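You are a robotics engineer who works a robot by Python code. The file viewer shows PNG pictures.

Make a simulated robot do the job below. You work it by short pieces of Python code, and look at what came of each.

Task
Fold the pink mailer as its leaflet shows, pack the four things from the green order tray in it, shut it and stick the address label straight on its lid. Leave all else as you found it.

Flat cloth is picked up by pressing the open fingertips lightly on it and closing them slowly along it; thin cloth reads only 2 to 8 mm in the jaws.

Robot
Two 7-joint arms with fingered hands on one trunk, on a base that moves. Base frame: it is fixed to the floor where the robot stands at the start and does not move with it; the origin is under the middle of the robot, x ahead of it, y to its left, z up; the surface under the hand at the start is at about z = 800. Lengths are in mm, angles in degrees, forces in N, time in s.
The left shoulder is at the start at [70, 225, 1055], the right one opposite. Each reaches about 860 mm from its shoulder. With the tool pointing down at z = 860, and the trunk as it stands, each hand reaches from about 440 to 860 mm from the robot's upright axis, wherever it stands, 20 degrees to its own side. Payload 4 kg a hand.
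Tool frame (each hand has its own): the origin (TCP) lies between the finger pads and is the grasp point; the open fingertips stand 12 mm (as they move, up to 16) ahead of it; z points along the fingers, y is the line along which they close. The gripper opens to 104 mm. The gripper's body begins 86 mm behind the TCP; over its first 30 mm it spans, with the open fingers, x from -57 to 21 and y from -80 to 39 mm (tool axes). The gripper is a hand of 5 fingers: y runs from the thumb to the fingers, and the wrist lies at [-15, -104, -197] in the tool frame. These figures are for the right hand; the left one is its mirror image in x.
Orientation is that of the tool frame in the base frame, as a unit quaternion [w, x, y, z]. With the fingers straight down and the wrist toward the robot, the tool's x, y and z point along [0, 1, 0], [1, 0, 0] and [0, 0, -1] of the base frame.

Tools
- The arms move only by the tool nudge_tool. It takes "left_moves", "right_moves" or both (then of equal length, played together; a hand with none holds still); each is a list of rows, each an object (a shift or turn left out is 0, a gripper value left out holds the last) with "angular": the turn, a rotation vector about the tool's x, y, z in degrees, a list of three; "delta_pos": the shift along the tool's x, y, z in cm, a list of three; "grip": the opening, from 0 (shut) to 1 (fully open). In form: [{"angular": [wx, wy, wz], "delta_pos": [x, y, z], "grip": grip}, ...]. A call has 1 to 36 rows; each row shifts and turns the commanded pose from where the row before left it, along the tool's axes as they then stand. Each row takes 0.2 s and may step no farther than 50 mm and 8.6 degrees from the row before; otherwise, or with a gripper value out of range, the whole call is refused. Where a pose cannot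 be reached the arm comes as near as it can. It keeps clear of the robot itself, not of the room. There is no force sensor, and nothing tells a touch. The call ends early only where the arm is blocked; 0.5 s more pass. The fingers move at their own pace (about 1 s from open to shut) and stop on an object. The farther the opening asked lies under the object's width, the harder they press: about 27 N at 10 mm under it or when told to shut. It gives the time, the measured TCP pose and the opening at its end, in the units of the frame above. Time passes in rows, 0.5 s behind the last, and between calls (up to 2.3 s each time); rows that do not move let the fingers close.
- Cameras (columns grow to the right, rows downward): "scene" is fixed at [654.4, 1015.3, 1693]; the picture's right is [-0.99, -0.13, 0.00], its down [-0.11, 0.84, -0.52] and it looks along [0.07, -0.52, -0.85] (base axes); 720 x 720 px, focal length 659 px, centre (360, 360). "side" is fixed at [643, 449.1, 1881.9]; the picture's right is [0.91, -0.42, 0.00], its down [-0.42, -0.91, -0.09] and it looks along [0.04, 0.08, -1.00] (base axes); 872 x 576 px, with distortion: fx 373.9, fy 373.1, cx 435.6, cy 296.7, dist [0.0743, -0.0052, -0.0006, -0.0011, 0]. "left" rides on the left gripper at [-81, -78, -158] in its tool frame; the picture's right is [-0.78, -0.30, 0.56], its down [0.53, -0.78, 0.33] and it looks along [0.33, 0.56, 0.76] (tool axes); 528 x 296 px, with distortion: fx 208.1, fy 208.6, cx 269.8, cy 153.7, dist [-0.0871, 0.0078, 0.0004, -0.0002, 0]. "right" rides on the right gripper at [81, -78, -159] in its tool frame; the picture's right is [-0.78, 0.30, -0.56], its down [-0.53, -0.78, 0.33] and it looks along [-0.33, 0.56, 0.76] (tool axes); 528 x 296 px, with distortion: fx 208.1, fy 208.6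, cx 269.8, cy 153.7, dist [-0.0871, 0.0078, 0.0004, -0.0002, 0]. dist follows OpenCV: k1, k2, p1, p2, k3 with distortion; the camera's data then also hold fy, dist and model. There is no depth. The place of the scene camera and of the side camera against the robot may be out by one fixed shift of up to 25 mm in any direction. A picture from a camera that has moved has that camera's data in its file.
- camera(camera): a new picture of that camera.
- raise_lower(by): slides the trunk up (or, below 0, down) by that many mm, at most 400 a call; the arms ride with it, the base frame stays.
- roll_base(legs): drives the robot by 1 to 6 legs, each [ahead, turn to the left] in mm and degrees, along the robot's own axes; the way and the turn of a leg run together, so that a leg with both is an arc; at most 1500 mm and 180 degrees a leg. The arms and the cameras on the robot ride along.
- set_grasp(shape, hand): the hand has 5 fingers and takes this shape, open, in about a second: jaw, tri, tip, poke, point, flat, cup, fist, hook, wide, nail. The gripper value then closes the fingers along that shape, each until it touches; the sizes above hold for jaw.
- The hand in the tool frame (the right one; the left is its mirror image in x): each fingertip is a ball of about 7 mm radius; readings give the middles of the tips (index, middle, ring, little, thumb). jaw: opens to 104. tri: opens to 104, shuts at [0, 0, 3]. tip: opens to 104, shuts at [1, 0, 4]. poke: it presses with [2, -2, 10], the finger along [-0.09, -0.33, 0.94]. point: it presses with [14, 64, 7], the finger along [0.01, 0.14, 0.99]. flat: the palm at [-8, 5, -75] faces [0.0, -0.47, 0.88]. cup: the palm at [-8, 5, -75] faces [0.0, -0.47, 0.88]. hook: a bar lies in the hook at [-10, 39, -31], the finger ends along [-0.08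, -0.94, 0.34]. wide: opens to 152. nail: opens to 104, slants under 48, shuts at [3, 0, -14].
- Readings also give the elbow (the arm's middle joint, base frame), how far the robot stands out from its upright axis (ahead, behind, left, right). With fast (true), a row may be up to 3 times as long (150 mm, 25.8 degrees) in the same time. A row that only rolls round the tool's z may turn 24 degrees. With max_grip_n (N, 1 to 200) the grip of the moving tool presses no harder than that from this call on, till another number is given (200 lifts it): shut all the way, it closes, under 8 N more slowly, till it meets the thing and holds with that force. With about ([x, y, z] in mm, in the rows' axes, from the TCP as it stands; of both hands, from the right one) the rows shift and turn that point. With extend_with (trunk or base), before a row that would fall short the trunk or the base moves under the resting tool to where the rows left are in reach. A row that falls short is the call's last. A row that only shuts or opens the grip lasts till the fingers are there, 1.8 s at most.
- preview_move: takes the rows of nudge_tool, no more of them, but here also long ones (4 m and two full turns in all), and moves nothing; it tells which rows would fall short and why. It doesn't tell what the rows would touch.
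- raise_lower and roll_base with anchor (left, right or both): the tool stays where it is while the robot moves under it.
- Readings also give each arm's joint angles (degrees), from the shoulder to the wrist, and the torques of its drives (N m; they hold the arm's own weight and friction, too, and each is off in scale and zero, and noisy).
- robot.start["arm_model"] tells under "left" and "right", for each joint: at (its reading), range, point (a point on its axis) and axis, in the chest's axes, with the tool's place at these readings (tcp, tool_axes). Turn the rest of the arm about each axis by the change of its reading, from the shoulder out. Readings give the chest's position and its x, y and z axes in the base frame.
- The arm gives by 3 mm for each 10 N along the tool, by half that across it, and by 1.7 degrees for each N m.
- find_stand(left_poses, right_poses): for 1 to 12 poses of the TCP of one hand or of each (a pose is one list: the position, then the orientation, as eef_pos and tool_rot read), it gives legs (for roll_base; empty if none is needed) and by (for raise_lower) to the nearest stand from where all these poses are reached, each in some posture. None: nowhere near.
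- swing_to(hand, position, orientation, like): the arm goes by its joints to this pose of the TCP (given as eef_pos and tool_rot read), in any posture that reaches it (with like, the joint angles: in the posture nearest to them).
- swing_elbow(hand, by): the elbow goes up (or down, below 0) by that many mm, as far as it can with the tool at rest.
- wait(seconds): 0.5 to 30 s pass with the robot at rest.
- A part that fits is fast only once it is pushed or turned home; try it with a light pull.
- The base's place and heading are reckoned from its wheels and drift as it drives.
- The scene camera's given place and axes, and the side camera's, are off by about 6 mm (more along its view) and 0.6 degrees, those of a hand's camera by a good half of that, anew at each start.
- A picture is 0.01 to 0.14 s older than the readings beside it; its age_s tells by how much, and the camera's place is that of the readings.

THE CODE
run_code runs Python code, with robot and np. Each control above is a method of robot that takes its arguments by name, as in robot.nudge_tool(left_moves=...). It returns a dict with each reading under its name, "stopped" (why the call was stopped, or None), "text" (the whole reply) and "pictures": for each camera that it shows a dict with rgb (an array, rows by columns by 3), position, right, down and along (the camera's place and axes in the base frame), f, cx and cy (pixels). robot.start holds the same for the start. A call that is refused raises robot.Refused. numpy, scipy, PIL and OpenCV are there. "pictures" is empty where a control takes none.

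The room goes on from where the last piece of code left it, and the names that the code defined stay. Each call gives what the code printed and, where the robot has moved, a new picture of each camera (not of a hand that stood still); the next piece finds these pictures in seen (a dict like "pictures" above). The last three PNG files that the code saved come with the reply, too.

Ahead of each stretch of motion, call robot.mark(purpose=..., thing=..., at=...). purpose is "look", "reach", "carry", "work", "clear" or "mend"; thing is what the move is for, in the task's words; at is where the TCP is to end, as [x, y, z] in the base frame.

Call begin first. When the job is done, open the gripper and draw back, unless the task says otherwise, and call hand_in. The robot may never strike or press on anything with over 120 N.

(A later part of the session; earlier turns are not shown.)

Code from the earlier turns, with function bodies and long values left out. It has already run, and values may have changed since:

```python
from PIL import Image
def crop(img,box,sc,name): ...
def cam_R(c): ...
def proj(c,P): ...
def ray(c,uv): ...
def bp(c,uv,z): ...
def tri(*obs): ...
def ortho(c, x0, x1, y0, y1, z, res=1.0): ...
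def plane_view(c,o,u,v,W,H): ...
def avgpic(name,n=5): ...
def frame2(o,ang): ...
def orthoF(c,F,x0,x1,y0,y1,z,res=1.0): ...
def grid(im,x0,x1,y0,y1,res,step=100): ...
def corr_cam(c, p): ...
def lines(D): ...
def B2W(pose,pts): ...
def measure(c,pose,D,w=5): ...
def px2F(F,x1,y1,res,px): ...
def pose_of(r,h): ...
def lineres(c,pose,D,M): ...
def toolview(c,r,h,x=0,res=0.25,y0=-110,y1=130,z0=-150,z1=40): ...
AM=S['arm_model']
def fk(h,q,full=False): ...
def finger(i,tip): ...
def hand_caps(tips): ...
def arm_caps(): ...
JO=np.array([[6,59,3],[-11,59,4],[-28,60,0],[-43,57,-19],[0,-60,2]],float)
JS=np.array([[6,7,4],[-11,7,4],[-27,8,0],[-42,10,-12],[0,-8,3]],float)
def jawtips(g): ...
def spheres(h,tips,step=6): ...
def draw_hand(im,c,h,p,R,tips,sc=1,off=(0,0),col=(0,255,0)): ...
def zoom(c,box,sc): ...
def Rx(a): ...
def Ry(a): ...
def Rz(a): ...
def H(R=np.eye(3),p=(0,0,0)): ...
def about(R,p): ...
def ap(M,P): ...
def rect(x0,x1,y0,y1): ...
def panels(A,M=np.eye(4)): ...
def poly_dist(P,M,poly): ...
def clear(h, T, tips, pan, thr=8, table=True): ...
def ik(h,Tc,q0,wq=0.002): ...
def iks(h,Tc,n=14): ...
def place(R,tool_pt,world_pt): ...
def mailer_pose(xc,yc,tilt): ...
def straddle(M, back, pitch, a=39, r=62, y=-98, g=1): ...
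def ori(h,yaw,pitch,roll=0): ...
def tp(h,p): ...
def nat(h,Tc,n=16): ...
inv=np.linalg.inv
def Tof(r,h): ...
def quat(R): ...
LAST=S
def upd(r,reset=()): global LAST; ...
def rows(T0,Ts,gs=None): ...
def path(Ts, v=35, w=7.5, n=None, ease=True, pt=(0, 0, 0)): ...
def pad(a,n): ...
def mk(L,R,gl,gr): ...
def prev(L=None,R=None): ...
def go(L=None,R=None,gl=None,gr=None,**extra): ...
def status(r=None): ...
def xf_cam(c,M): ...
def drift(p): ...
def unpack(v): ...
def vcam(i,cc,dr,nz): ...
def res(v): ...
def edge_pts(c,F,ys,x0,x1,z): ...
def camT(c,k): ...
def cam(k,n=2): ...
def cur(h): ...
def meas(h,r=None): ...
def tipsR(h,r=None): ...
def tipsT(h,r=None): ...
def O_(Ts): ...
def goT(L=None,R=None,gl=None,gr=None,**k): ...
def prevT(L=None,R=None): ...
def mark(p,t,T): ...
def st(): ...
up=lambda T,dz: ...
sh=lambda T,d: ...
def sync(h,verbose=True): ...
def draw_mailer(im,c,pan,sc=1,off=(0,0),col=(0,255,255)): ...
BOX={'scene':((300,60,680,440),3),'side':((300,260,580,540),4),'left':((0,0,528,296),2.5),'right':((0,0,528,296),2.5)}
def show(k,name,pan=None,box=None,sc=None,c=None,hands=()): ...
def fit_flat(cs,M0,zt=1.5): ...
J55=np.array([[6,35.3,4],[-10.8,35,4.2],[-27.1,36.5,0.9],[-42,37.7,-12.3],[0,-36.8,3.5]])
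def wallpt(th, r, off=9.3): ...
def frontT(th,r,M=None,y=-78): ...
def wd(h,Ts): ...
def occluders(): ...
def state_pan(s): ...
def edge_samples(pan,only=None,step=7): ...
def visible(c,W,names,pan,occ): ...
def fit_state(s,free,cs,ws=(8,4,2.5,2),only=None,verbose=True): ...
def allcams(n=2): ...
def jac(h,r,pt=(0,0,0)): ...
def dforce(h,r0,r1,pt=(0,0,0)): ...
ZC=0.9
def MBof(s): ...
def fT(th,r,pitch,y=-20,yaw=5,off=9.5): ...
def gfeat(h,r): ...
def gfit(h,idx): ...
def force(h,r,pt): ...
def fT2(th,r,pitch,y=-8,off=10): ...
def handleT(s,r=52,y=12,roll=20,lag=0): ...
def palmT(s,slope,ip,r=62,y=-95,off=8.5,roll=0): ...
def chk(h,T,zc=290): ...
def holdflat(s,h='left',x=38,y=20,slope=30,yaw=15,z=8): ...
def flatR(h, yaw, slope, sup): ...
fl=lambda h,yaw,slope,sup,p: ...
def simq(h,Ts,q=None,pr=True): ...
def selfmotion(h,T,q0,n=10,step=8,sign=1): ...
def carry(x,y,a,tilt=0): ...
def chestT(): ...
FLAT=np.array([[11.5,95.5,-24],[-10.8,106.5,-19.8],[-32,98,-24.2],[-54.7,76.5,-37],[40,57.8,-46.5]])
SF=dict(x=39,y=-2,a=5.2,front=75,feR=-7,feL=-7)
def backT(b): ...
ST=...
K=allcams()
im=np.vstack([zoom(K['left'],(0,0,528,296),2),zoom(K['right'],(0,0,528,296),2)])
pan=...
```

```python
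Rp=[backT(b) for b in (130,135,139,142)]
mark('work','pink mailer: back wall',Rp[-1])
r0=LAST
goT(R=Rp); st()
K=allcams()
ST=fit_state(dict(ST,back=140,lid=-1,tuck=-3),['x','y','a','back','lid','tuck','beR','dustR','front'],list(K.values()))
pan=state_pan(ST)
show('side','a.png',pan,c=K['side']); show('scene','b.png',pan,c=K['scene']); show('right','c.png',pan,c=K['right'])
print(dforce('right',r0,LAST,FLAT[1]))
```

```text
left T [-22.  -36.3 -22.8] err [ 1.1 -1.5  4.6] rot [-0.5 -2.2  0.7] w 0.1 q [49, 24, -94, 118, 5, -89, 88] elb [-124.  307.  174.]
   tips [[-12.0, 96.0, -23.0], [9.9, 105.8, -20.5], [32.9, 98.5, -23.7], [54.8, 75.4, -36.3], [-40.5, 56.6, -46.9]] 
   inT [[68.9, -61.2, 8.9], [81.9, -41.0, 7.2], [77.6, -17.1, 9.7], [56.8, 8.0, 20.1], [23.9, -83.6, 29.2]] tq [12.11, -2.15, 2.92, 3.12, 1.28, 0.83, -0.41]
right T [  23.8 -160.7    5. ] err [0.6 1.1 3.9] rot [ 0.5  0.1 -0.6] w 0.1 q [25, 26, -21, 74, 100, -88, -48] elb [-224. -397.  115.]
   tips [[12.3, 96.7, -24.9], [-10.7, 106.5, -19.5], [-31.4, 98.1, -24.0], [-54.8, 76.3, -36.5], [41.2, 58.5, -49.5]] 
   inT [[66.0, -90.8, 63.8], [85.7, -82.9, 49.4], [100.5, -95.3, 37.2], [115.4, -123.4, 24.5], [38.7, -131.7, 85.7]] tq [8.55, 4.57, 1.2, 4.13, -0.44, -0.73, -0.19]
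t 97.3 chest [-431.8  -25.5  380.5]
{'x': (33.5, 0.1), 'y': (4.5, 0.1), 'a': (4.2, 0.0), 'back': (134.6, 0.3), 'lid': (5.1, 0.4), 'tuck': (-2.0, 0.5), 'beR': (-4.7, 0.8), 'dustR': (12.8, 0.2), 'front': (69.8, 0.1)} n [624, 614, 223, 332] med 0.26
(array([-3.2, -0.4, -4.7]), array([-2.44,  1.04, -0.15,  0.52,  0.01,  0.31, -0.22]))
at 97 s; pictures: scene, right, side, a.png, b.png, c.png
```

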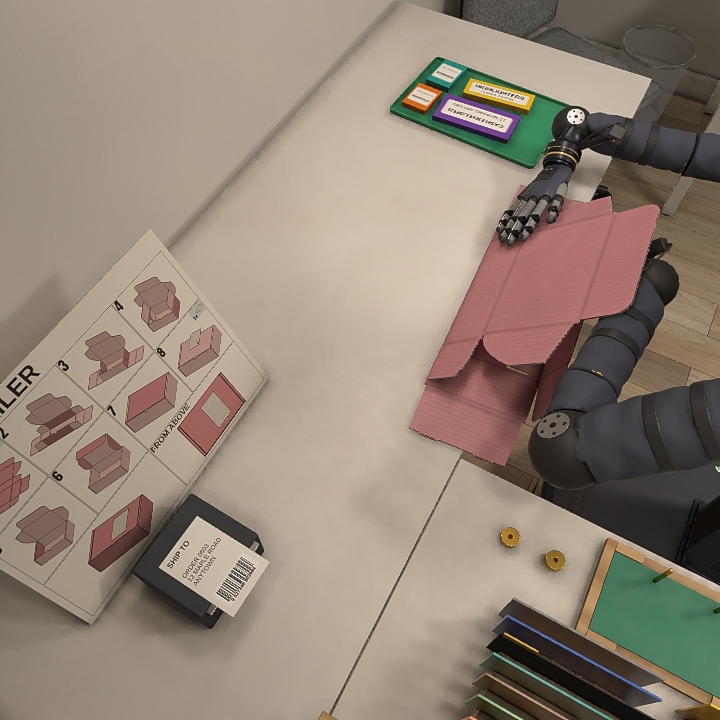

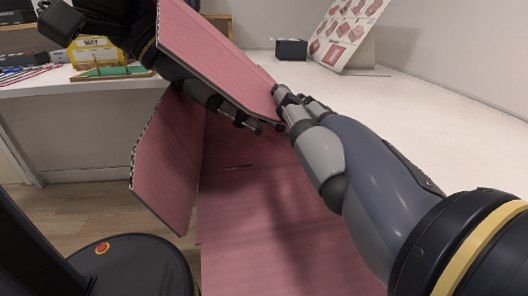

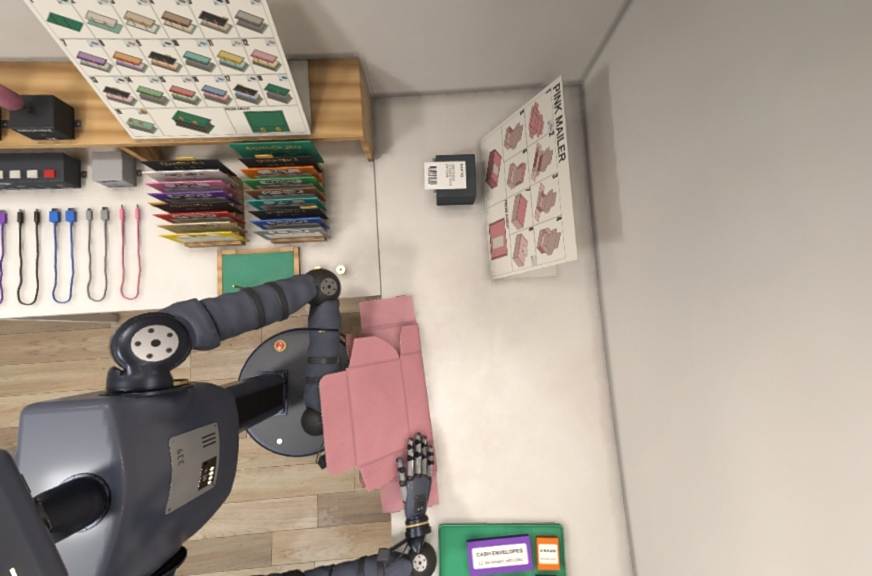

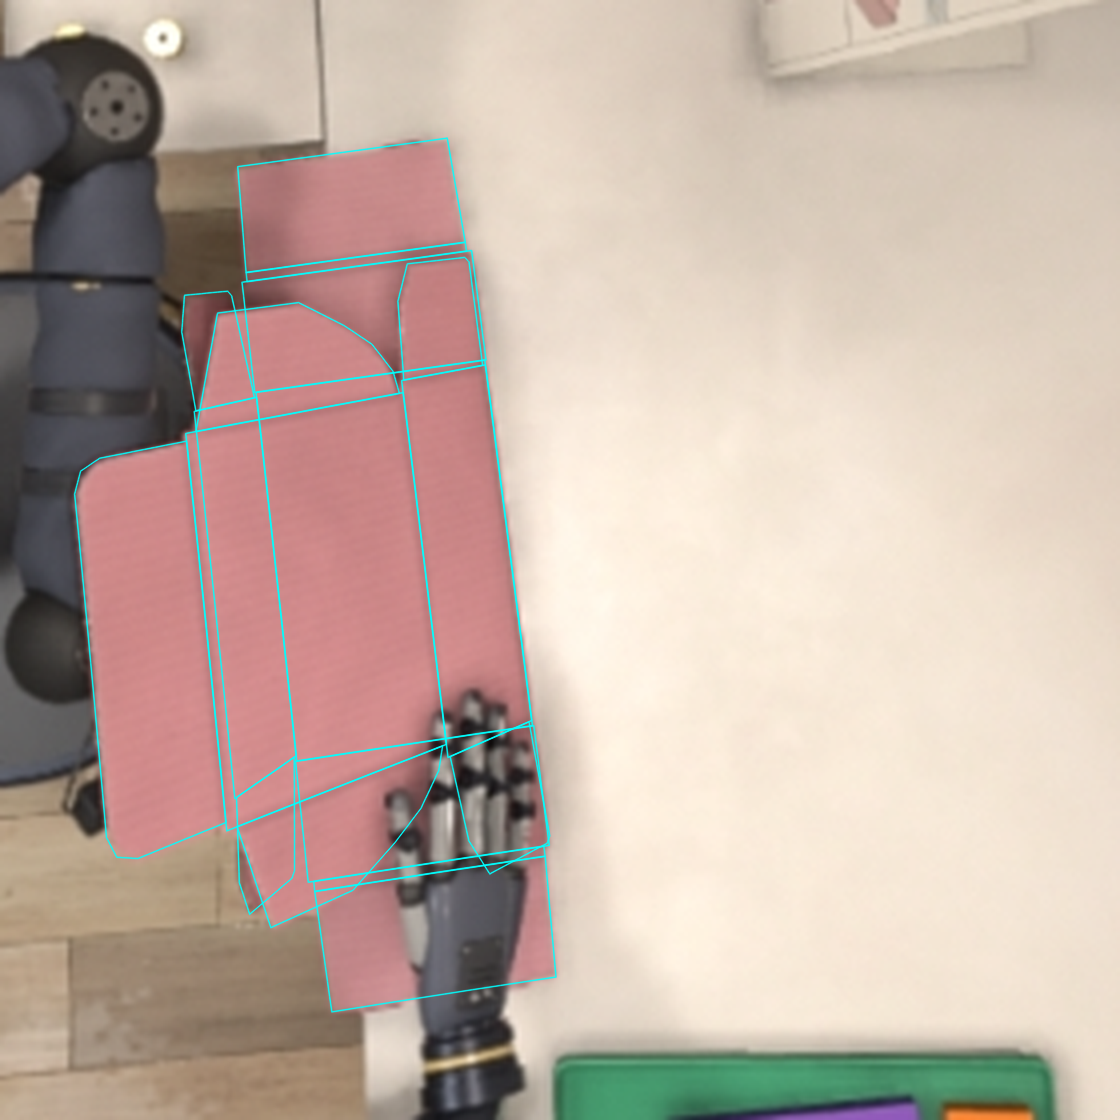

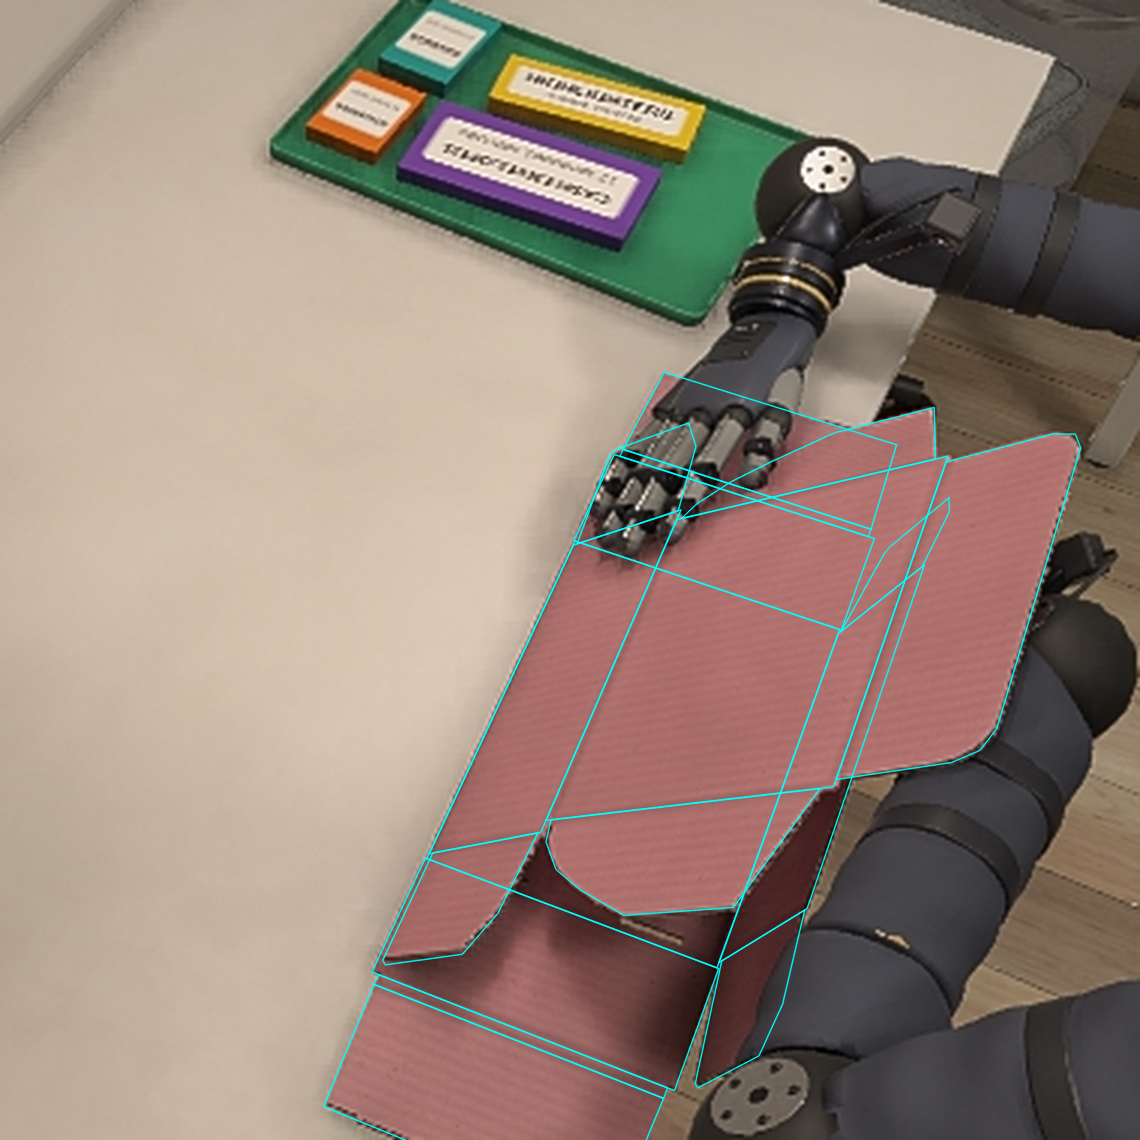

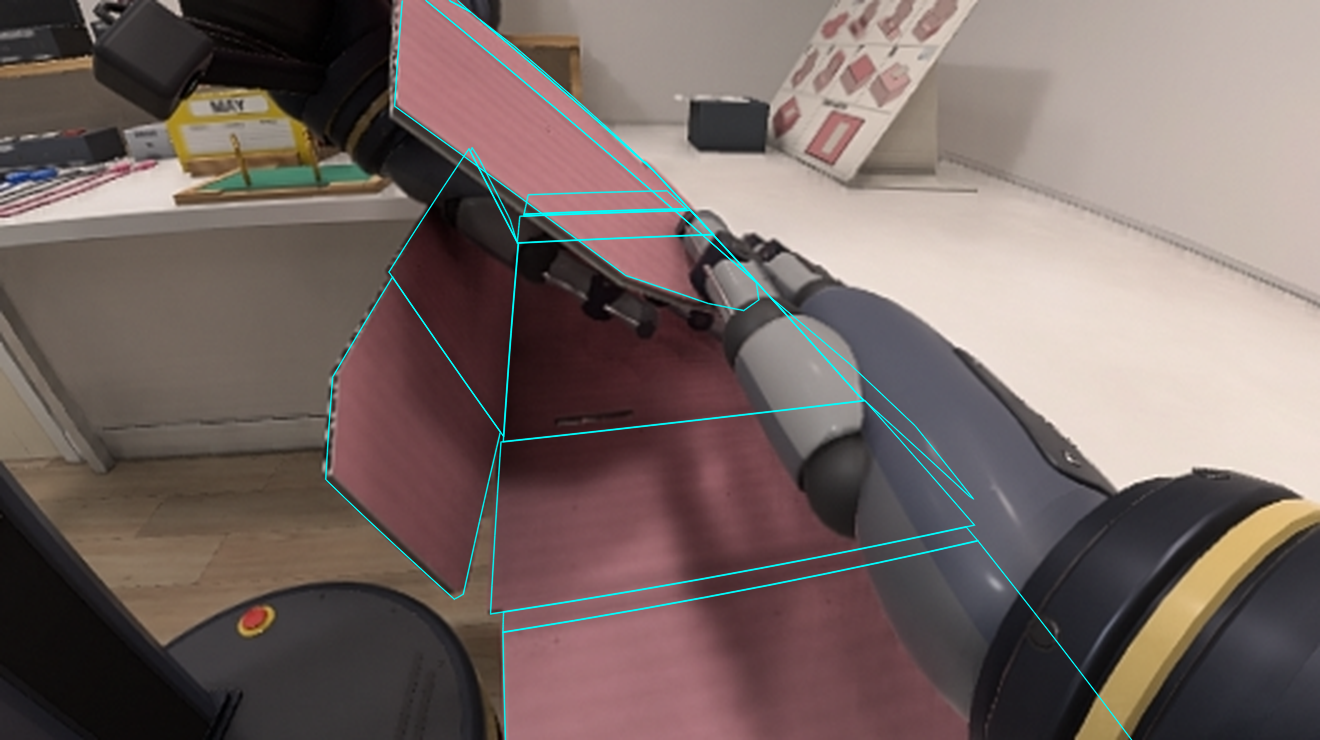

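```python
print('left dF',dforce('left',r0,LAST,tp('left',FLAT[1])))
print('right F',force('right',LAST,FLAT[1]), force('right',r0,FLAT[1]))
for b0 in (134,139):
    S2=fit_state(dict(ST,back=b0,lid=139.7-b0),['x','y','a','back','lid','tuck','beR','beL','dustR','dustL','front','z','roll','pitch'],list(K.values()),ws=(3,2.5,2))
im=zoom(K['scene'],(400,320,560,470),7); Image.fromarray(im).save('a.png')
show('left','b.png',state_pan(ST),c=K['left'])
im=zoom(K['right'],(180,50,360,180),6); Image.fromarray(im).save('c.png')
```

```text
left dF (array([-0.5,  0. ,  0.2]), array([ 1.33,  0.  ,  0.32,  0.13,  0.16, -0.06, -0.06]))
right F (array([-4.1,  1.4, -5.6]), array([-1.14,  0.39, -0.09,  0.02, -0.04,  0.24, -0.33])) (array([-1.1,  1.4, -1. ]), array([ 0.  , -0.27,  0.05, -0.3 , -0.03,  0.03, -0.11]))
{'x': (33.4, 0.1), 'y': (4.7, 0.2), 'a': (4.2, 0.0), 'back': (134.4, 0.3), 'lid': (4.5, 0.4), 'tuck': (-1.8, 0.6), 'beR': (-5.0, 0.9), 'beL': (-2.5, 0.5), 'dustR': (12.7, 0.2), 'dustL': (1.1, 0.6), 'front': (71.0, 0.2), 'z': (0.5, 0.2), 'roll': (0.1, 0.1), 'pitch': (0.5, 0.1)} n [625, 608, 224, 315] med 0.27
{'x': (33.3, 0.1), 'y': (5.0, 0.2), 'a': (4.2, 0.0), 'back': (136.6, 0.2), 'lid': (1.4, 0.4), 'tuck': (-1.7, 0.6), 'beR': (-5.2, 0.9), 'beL': (-3.8, 0.5), 'dustR': (11.4, 0.3), 'dustL': (0.4, 0.4), 'front': (70.9, 0.2), 'z': (0.8, 0.2), 'roll': (0.2, 0.1), 'pitch': (0.5, 0.1)} n [624, 607, 240, 316] med 0.27
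at 97 s; pictures: a.png, b.png, c.png
```

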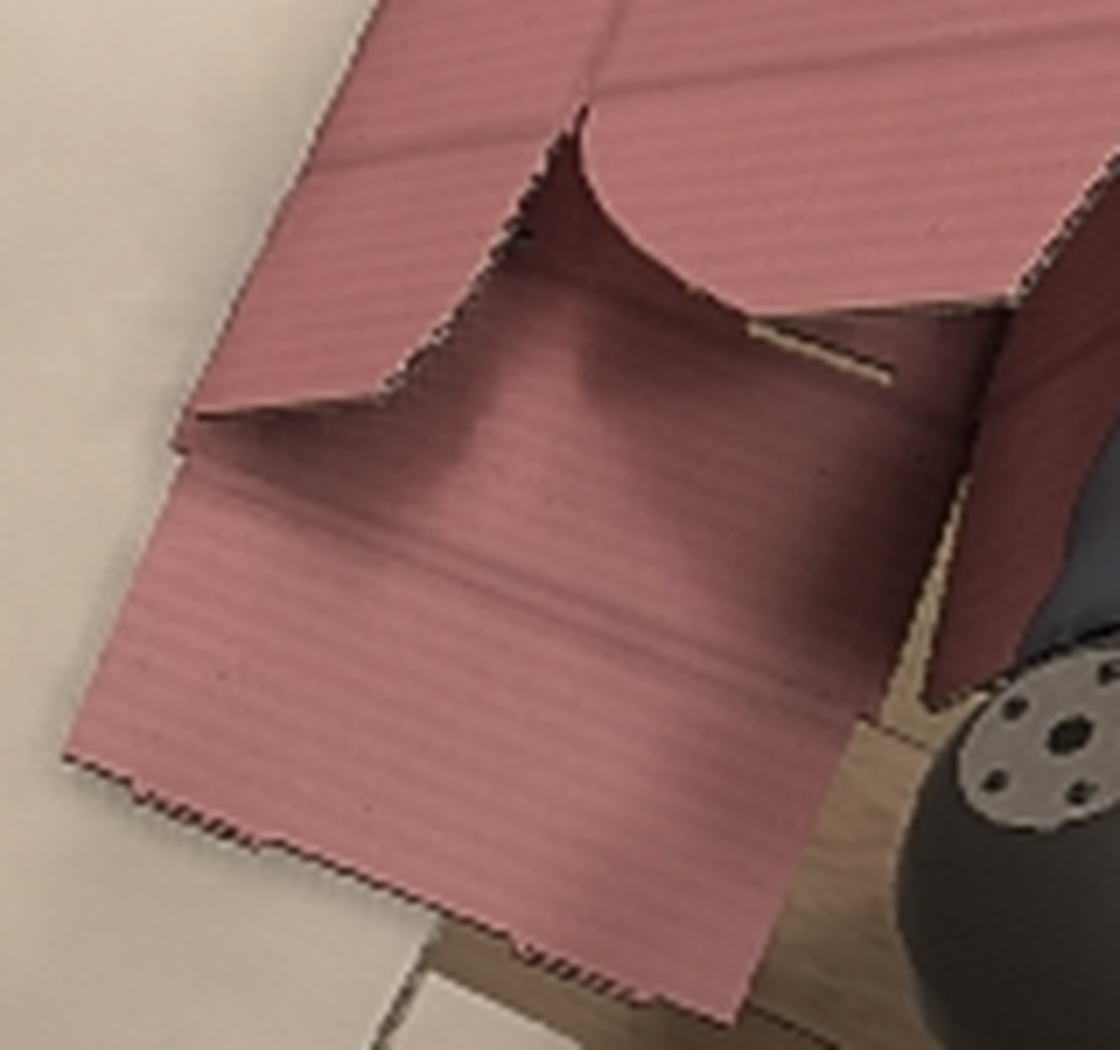

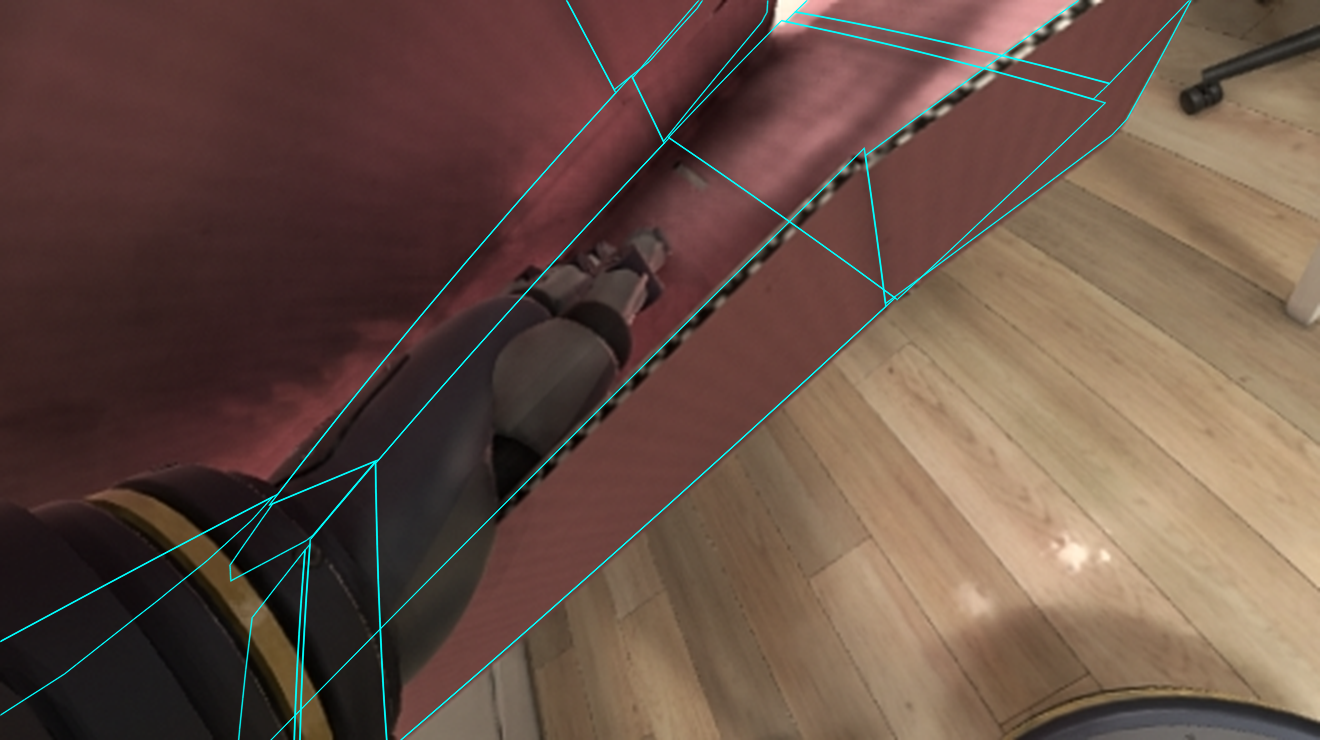

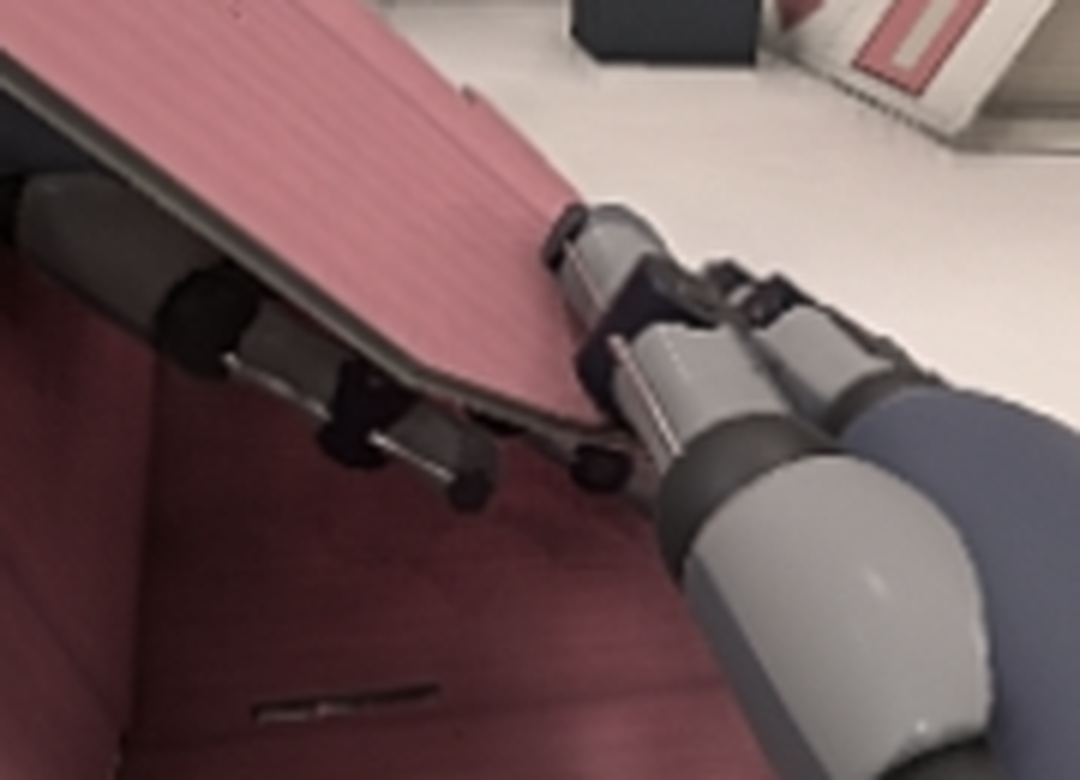

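```python
def wallF(s,w,th=None):
    sx=1 if w=='back' else -1; th=s[w] if th is None else th
    return MBof(s)@H(Ry(sx*(90-th)),(sx*81.8,0,0))
def earT(s,h,w,phi,th,yaw,slope=32,r=55,u=38,off=10,sup=90):
    sx=1 if w=='back' else -1; sy=-1 if h=='right' else 1; p=np.radians(phi)
    d=np.array([-sx*np.sin(p),sy*np.cos(p),0]); n=np.array([sx*np.cos(p),sy*np.sin(p),0])
    return wallF(s,w,th)@fl(h,yaw,slope,sup,np.array([0,sy*122.8,u])+r*d+off*n)
SF=dict(x=33.4,y=4.6,a=4.2,front=72,feR=-7,feL=-7,back=62)
TIP={'right':FLAT,'left':FLAT*[-1,1,1]}
for phi,th in((-8,60),(0,62),(30,67),(60,67),(90,62),(115,54),(140,47)):
    T=earT(SF,'right','back',phi,th,72)
    print(phi,wd('right',[T]),ap(T,[-15,-104,-197]).round(),clear('right',T,FLAT,state_pan(dict(SF,back=th,beR=max(phi,0))),thr=6))
Rp=path([cur('right')]+[backT(b) for b in(125,105,85,70)]+[sh(backT(62),(6,-35,4)),earT(SF,'right','back',-8,58,72)],v=22,w=7,pt=FLAT[1])
print(len(Rp)); q=simq('right',Rp); 
for T in Rp[-8:]: print(ap(T,FLAT[1]).round(),clear('right',T,FLAT,state_pan(dict(SF,back=62)),thr=3))
Ea=[earT(SF,'right','back',p,np.interp(p,[0,30,60,90,115,140],[62,67,67,62,54,47]),72) for p in range(0,141,20)]
simq('right',Ea,q)
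prevT(R=Rp+path([Rp[-1]]+Ea,v=20,pt=FLAT[1]))
```

```text
-8 [583] [ 174. -381.  191.] beR/I2:0.2 beR/I3:0.2 beR/M1:3.5 beR/M2:-1.8 beR/M3:2.6 beR/R2:-0.5 beR/R3:-1.2
0 [570] [ 161. -384.  196.] beR/I2:-5.1 beR/I3:-5.1 beR/M1:5.3 beR/M2:-7.3 beR/M3:-5.0 beR/R2:-0.1 beR/R3:-6.8
30 [526] [ 117. -385.  208.] beR/I2:-0.2 beR/I3:-2.6 beR/M2:3.5 beR/M3:2.2 beR/R3:3.7
60 [499] [  94. -370.  217.] beR/I2:5.6 beR/I3:-2.8 beR/M3:2.2
90 [496] [ 101. -343.  226.] beR/I3:-1.6 beR/M3:2.3
115 [519] [ 131. -317.  229.] beR/I3:0.2 beR/M3:2.3
140 [552] [ 165. -293.  221.] beR/I3:2.4 beR/M3:2.2
18
   ([26, 26, -22, 71, 101, -90, -46], [-218, -392, 120], 0)
   ([33, 24, -24, 62, 105, -97, -29], [-185, -379, 135], 0)
   ([39, 20, -25, 51, 109, -102, -14], [-157, -362, 149], 0)
   ([41, 18, -25, 43, 114, -102, 3], [-146, -350, 154], 0)
   ([46, 19, -25, 34, 115, -105, 14], [-128, -356, 176], 0)
   ([48, 26, -31, 48, 108, -101, 31], [-133, -392, 192], 0)
   ([50, 27, -35, 52, 103, -100, 38], [-129, -398, 201], 0)
[153. -75.  50.] back/I2:-3.4 back/I3:-3.6 back/L3:-4.9 back/M1:2.3 back/M2:-7.7 back/M3:-6.1 back/R2:-5.3 back/R3:-4.7 lid/I2:-4.7 lid/I3:-4.7 beR/I1:-0.0 beR/I2:-1.5 beR/I3:2.6 beR/L1:-4.6 beR/L2:-7.5 beR/L3:-8.3 beR/M1:-10.6 beR/M2:-9.3 beR/R1:-10.8 beR/R2:-7.3 beR/R3:-1.8 beR/palm:-11.9 dustR/I1:-2.2 dustR/I2:-4.5 dustR/I3:-4.5
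[162. -94.  50.] back/I3:0.2 back/M2:2.0 back/M3:2.0 back/R3:2.2 lid/I3:-1.6 beR/I1:2.5 beR/I2:1.3 beR/I3:1.3 beR/L1:-8.2 beR/L2:-9.1 beR/L3:-7.5 beR/M1:-5.6 beR/M2:-2.3 beR/M3:1.0 beR/R1:-9.1 beR/R2:-1.9 beR/R3:0.7 beR/palm:-0.8 dustR/I2:-4.9 dustR/I3:-4.9 dustR/T3:-1.2
[ 165. -115.   49.] beR/L1:-6.1 beR/L2:-9.1 beR/L3:-9.1 beR/M1:-2.7 beR/M2:-1.3 beR/M3:2.5 beR/R1:-6.2 beR/R2:-2.4 beR/R3:0.7 dustR/I3:1.8 dustR/T3:1.6
[ 165. -129.   46.] beR/L2:-5.5 beR/L3:-7.7 beR/M1:-2.5 beR/M2:-2.5 beR/M3:2.0 beR/R1:-5.6 beR/R2:-5.2 beR/R3:-1.0
[ 165. -142.   41.] beR/L3:-5.7 beR/M1:0.0 beR/M2:-1.7 beR/M3:2.4 beR/R1:0.1 beR/R2:-4.5 beR/R3:-1.9
[ 164. -152.   35.] beR/M1:2.5 beR/M2:-0.4 beR/R2:-2.8 beR/R3:-2.1
[ 163. -160.   27.] beR/M2:1.3 beR/R2:-0.2 beR/R3:-0.2
[ 163. -162.   24.] beR/M2:2.0 beR/R2:1.2 beR/R3:0.9
   ([46, 31, -33, 60, 103, -98, 38], [-148, -414, 191], 0)
   ([41, 35, -31, 71, 104, -95, 40], [-174, -434, 182], 0)
   ([37, 37, -29, 79, 105, -92, 42], [-193, -446, 176], 0)
   ([35, 38, -29, 84, 105, -91, 45], [-203, -450, 172], 0)
   ([36, 37, -30, 85, 106, -91, 50], [-196, -444, 172], 0)
   ([39, 34, -32, 83, 106, -93, 56], [-179, -430, 174], 0)
   ([44, 29, -35, 76, 107, -95, 60], [-154, -408, 180], 0)
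   ([48, 25, -37, 67, 107, -97, 62], [-130, -382, 188], 0)
   ([48, 25, -37, 67, 107, -97, 62], [-130, -382, 188], 0)
27 rows: every row is in reach
right fingertips at the last pose, as now bent (base frame): [[528.0, 234.0, 877.0], [511.0, 235.0, 858.0], [492.0, 223.0, 854.0], [468.0, 199.0, 860.0], [543.0, 209.0, 923.0]]
at 97 s; pictures: scene, side
```

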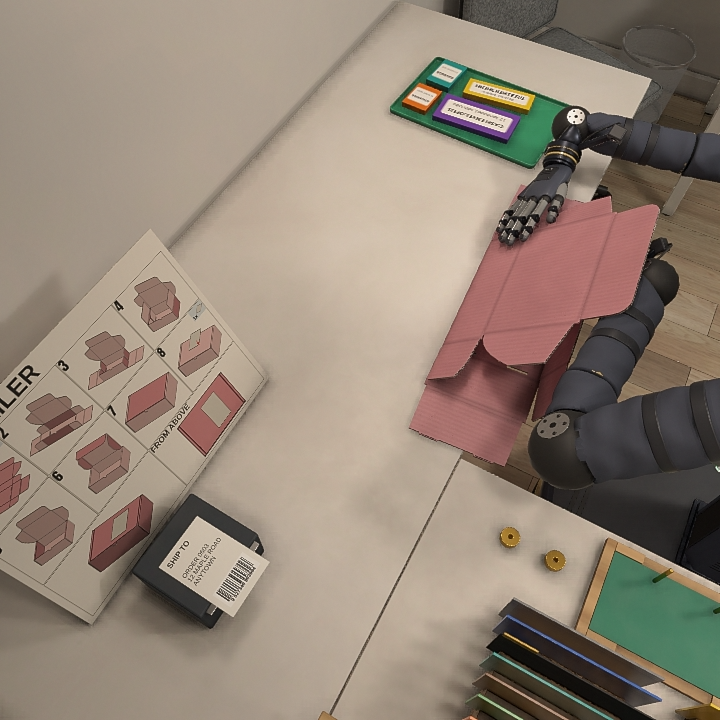

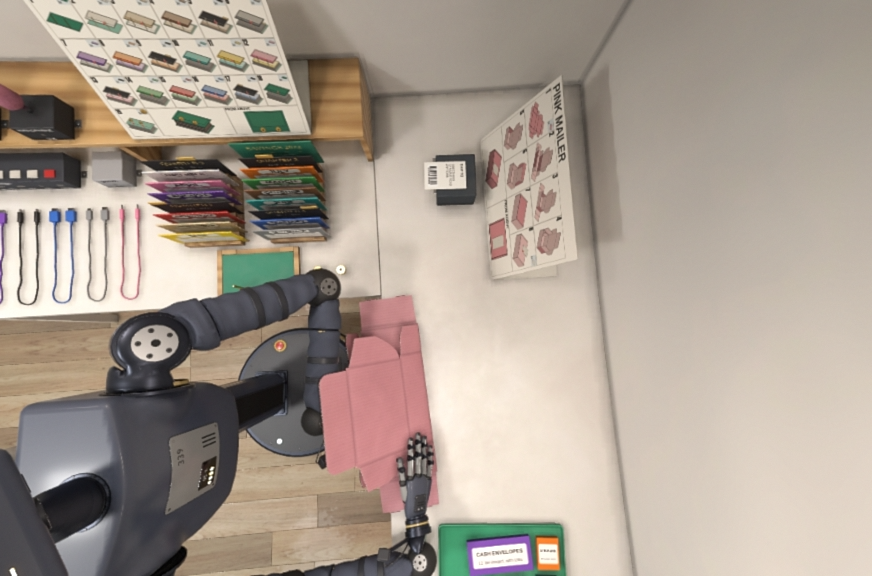

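```python
SD=dict(x=33,y=-17,a=0,front=72,feR=-7,feL=-7,back=62)
print(ap(inv(MBof(SF))@cur('left'),TIP['left'][1]).round(1))
Re=sh(earT(SD,'right','back',-14,57,80),(12,0,3))
Rp=path([cur('right')]+[backT(b) for b in(125,105,85,70)]+[sh(backT(60),(12,-35,4)),Re],v=26,w=8,pt=FLAT[1])
for T in Rp[-6:]: print(ap(T,FLAT[1]).round(),clear('right',T,FLAT,state_pan(dict(SF,back=62)),thr=3))
print('end/dragged',clear('right',Re,FLAT,state_pan(SD),thr=10), wd('right',[Re]))
Ld=MBof(SD)@inv(MBof(SF))@cur('left'); Lh=holdflat(SD,'left',45,12,40,14,-3)
Lp=path([cur('left'),Ld],n=3,pt=TIP['left'][1])+path([Ld,sh(Ld,(-1,4,24)),sh(Lh,(-1,-6,24)),Lh],v=20,pt=TIP['left'][1])
Lp=[cur('left')]*(len(Rp)-3)+Lp
print(len(Rp),len(Lp)); simq('left',Lp[-10:]); prevT(L=Lp,R=Rp)
print(clear('left',up(Lh,9),TIP['left'],state_pan(dict(SD,beR=140,feR=140,back=55,front=65)),thr=15))
```

```text
[ 45.8 -48.3  -3. ]
[167. -93.  49.] beR/L1:-10.2 beR/L2:-8.1 beR/L3:-3.4 beR/M1:-0.4 beR/M2:2.9 beR/R1:-4.5 beR/R2:2.7 beR/palm:-0.7 dustR/I2:0.1 dustR/I3:0.6 dustR/T3:-7.3
[ 173. -117.   47.] beR/L1:-8.0 beR/L2:-8.0 beR/L3:-3.5 beR/R1:1.3
[ 173. -139.   42.] beR/L2:-0.9 beR/L3:-3.6
[ 171. -160.   36.] 
[ 169. -182.   27.] 
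[ 167. -191.   23.] 
end/dragged table/L3:9.1 table/R3:8.4 [620]
16 23
   ([49, 23, -93, 116, 8, -87, 86], [-121, 305, 178], 0)
   ([50, 22, -94, 116, 9, -86, 85], [-118, 300, 178], 0)
   ([50, 22, -94, 116, 9, -85, 85], [-117, 298, 178], 0)
   ([51, 22, -93, 117, 10, -87, 84], [-114, 299, 182], 0)
   ([52, 23, -92, 119, 11, -88, 84], [-112, 302, 187], 0)
   ([52, 26, -92, 121, 11, -87, 84], [-116, 318, 191], 0)
   ([52, 30, -93, 124, 11, -85, 83], [-124, 342, 198], 0)
   ([52, 33, -93, 125, 11, -83, 83], [-129, 357, 203], 0)
   ([51, 34, -94, 124, 9, -81, 83], [-135, 361, 200], 0)
   ([50, 34, -94, 122, 8, -80, 83], [-137, 361, 197], 0)
   ([50, 34, -94, 122, 8, -80, 83], [-137, 361, 197], 0)
23 rows: every row is in reach
left fingertips at the last pose, as now bent (base frame): [[480.0, 303.0, 801.0], [501.0, 315.0, 798.0], [508.0, 338.0, 801.0], [501.0, 370.0, 812.0], [431.0, 304.0, 822.0]]
right fingertips at the last pose, as now bent (base frame): [[530.0, 109.0, 845.0], [517.0, 110.0, 823.0], [500.0, 97.0, 815.0], [476.0, 72.0, 816.0], [537.0, 84.0, 893.0]]
base/I2:11.8 base/I3:1.9 base/L3:13.9 base/M2:9.8 base/M3:-1.8 base/R3:2.2 front/T1:3.6 front/palm:10.1 table/I2:13.4 table/I3:3.5 table/M2:11.5 table/M3:-0.1 table/R3:3.8
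at 97 s; pictures: scene, side
```

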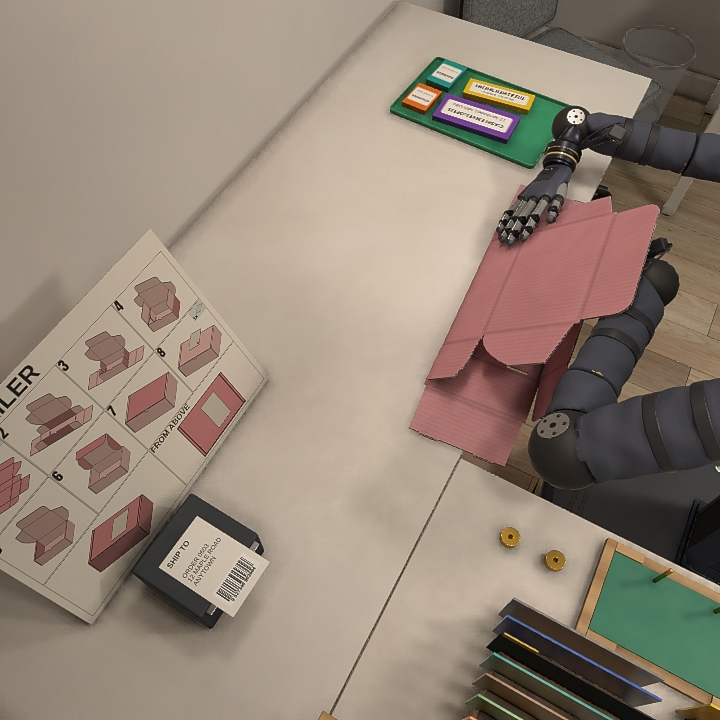

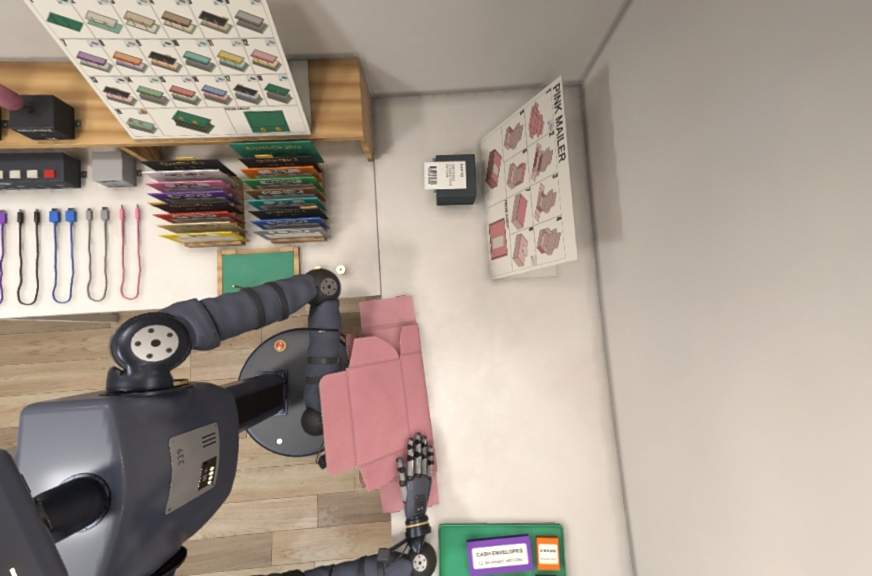

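```python
mark('reach','pink mailer: right back ear',Re)
goT(L=Lp,R=Rp); st()
K=allcams()
ST=fit_state(dict(SD,back=64,lid=-2,beR=0,beL=0),['x','y','a','back','lid','tuck','beR','beL','dustR','dustL','front'],list(K.values()),ws=(12,8,4,2.5,2))
pan=state_pan(ST)
BOX['side']=((300,270,600,570),3.5)
show('side','a.png',pan,c=K['side']); show('scene','b.png',pan,c=K['scene']); show('right','c.png',pan,c=K['right'],sc=2)
```

```text
left T [-26.8  10.5 -22.4] err [-0.   0.6  5. ] rot [-0.4 -1.5  0.1] w 95.7 q [50, 34, -94, 123, 6, -80, 84] elb [-139.  360.  198.]
   tips [[-12.1, 95.7, -24.8], [11.4, 108.2, -22.3], [32.9, 98.5, -23.7], [54.8, 75.4, -36.3], [-40.5, 56.6, -46.9]] 
   inT [[61.0, -23.6, 9.9], [78.9, -3.8, 8.3], [74.6, 19.4, 9.0], [56.5, 46.4, 19.7], [14.7, -41.4, 28.8]] tq [11.72, 2.66, 2.92, 2.76, 0.23, 0.04, -0.1]
right T [ 110.2 -222.9  110.8] err [-0.9  0.7 -0.1] rot [-0.  -0.1 -0.1] w 0.1 q [55, 25, -34, 36, 102, -108, 27] elb [-107. -386.  218.]
   tips [[12.3, 96.7, -24.9], [-10.7, 106.5, -19.5], [-31.4, 98.1, -24.0], [-54.5, 72.6, -32.9], [40.6, 55.8, -48.0]] 
   inT [[177.8, -186.5, 45.7], [165.9, -189.9, 23.4], [154.2, -208.0, 15.8], [136.8, -238.7, 19.3], [191.3, -208.0, 94.4]] tq [18.55, 3.37, 3.64, 4.28, 0.85, -0.05, 0.14]
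t 103.1 chest [-431.6  -26.4  381.2]
{'x': (27.7, 0.1), 'y': (-10.1, 0.2), 'a': (3.5, 0.0), 'back': (55.5, 0.2), 'lid': (-1.7, 0.3), 'tuck': (41.3, 0.6), 'beR': (-0.8, 0.4), 'beL': (-1.7, 0.5), 'dustR': (26.4, 0.4), 'dustL': (0.8, 0.8), 'front': (70.0, 0.1)} n [915, 945, 309, 475] med 0.29
at 103 s; pictures: scene, right, left, side, a.png, b.png, c.png
```

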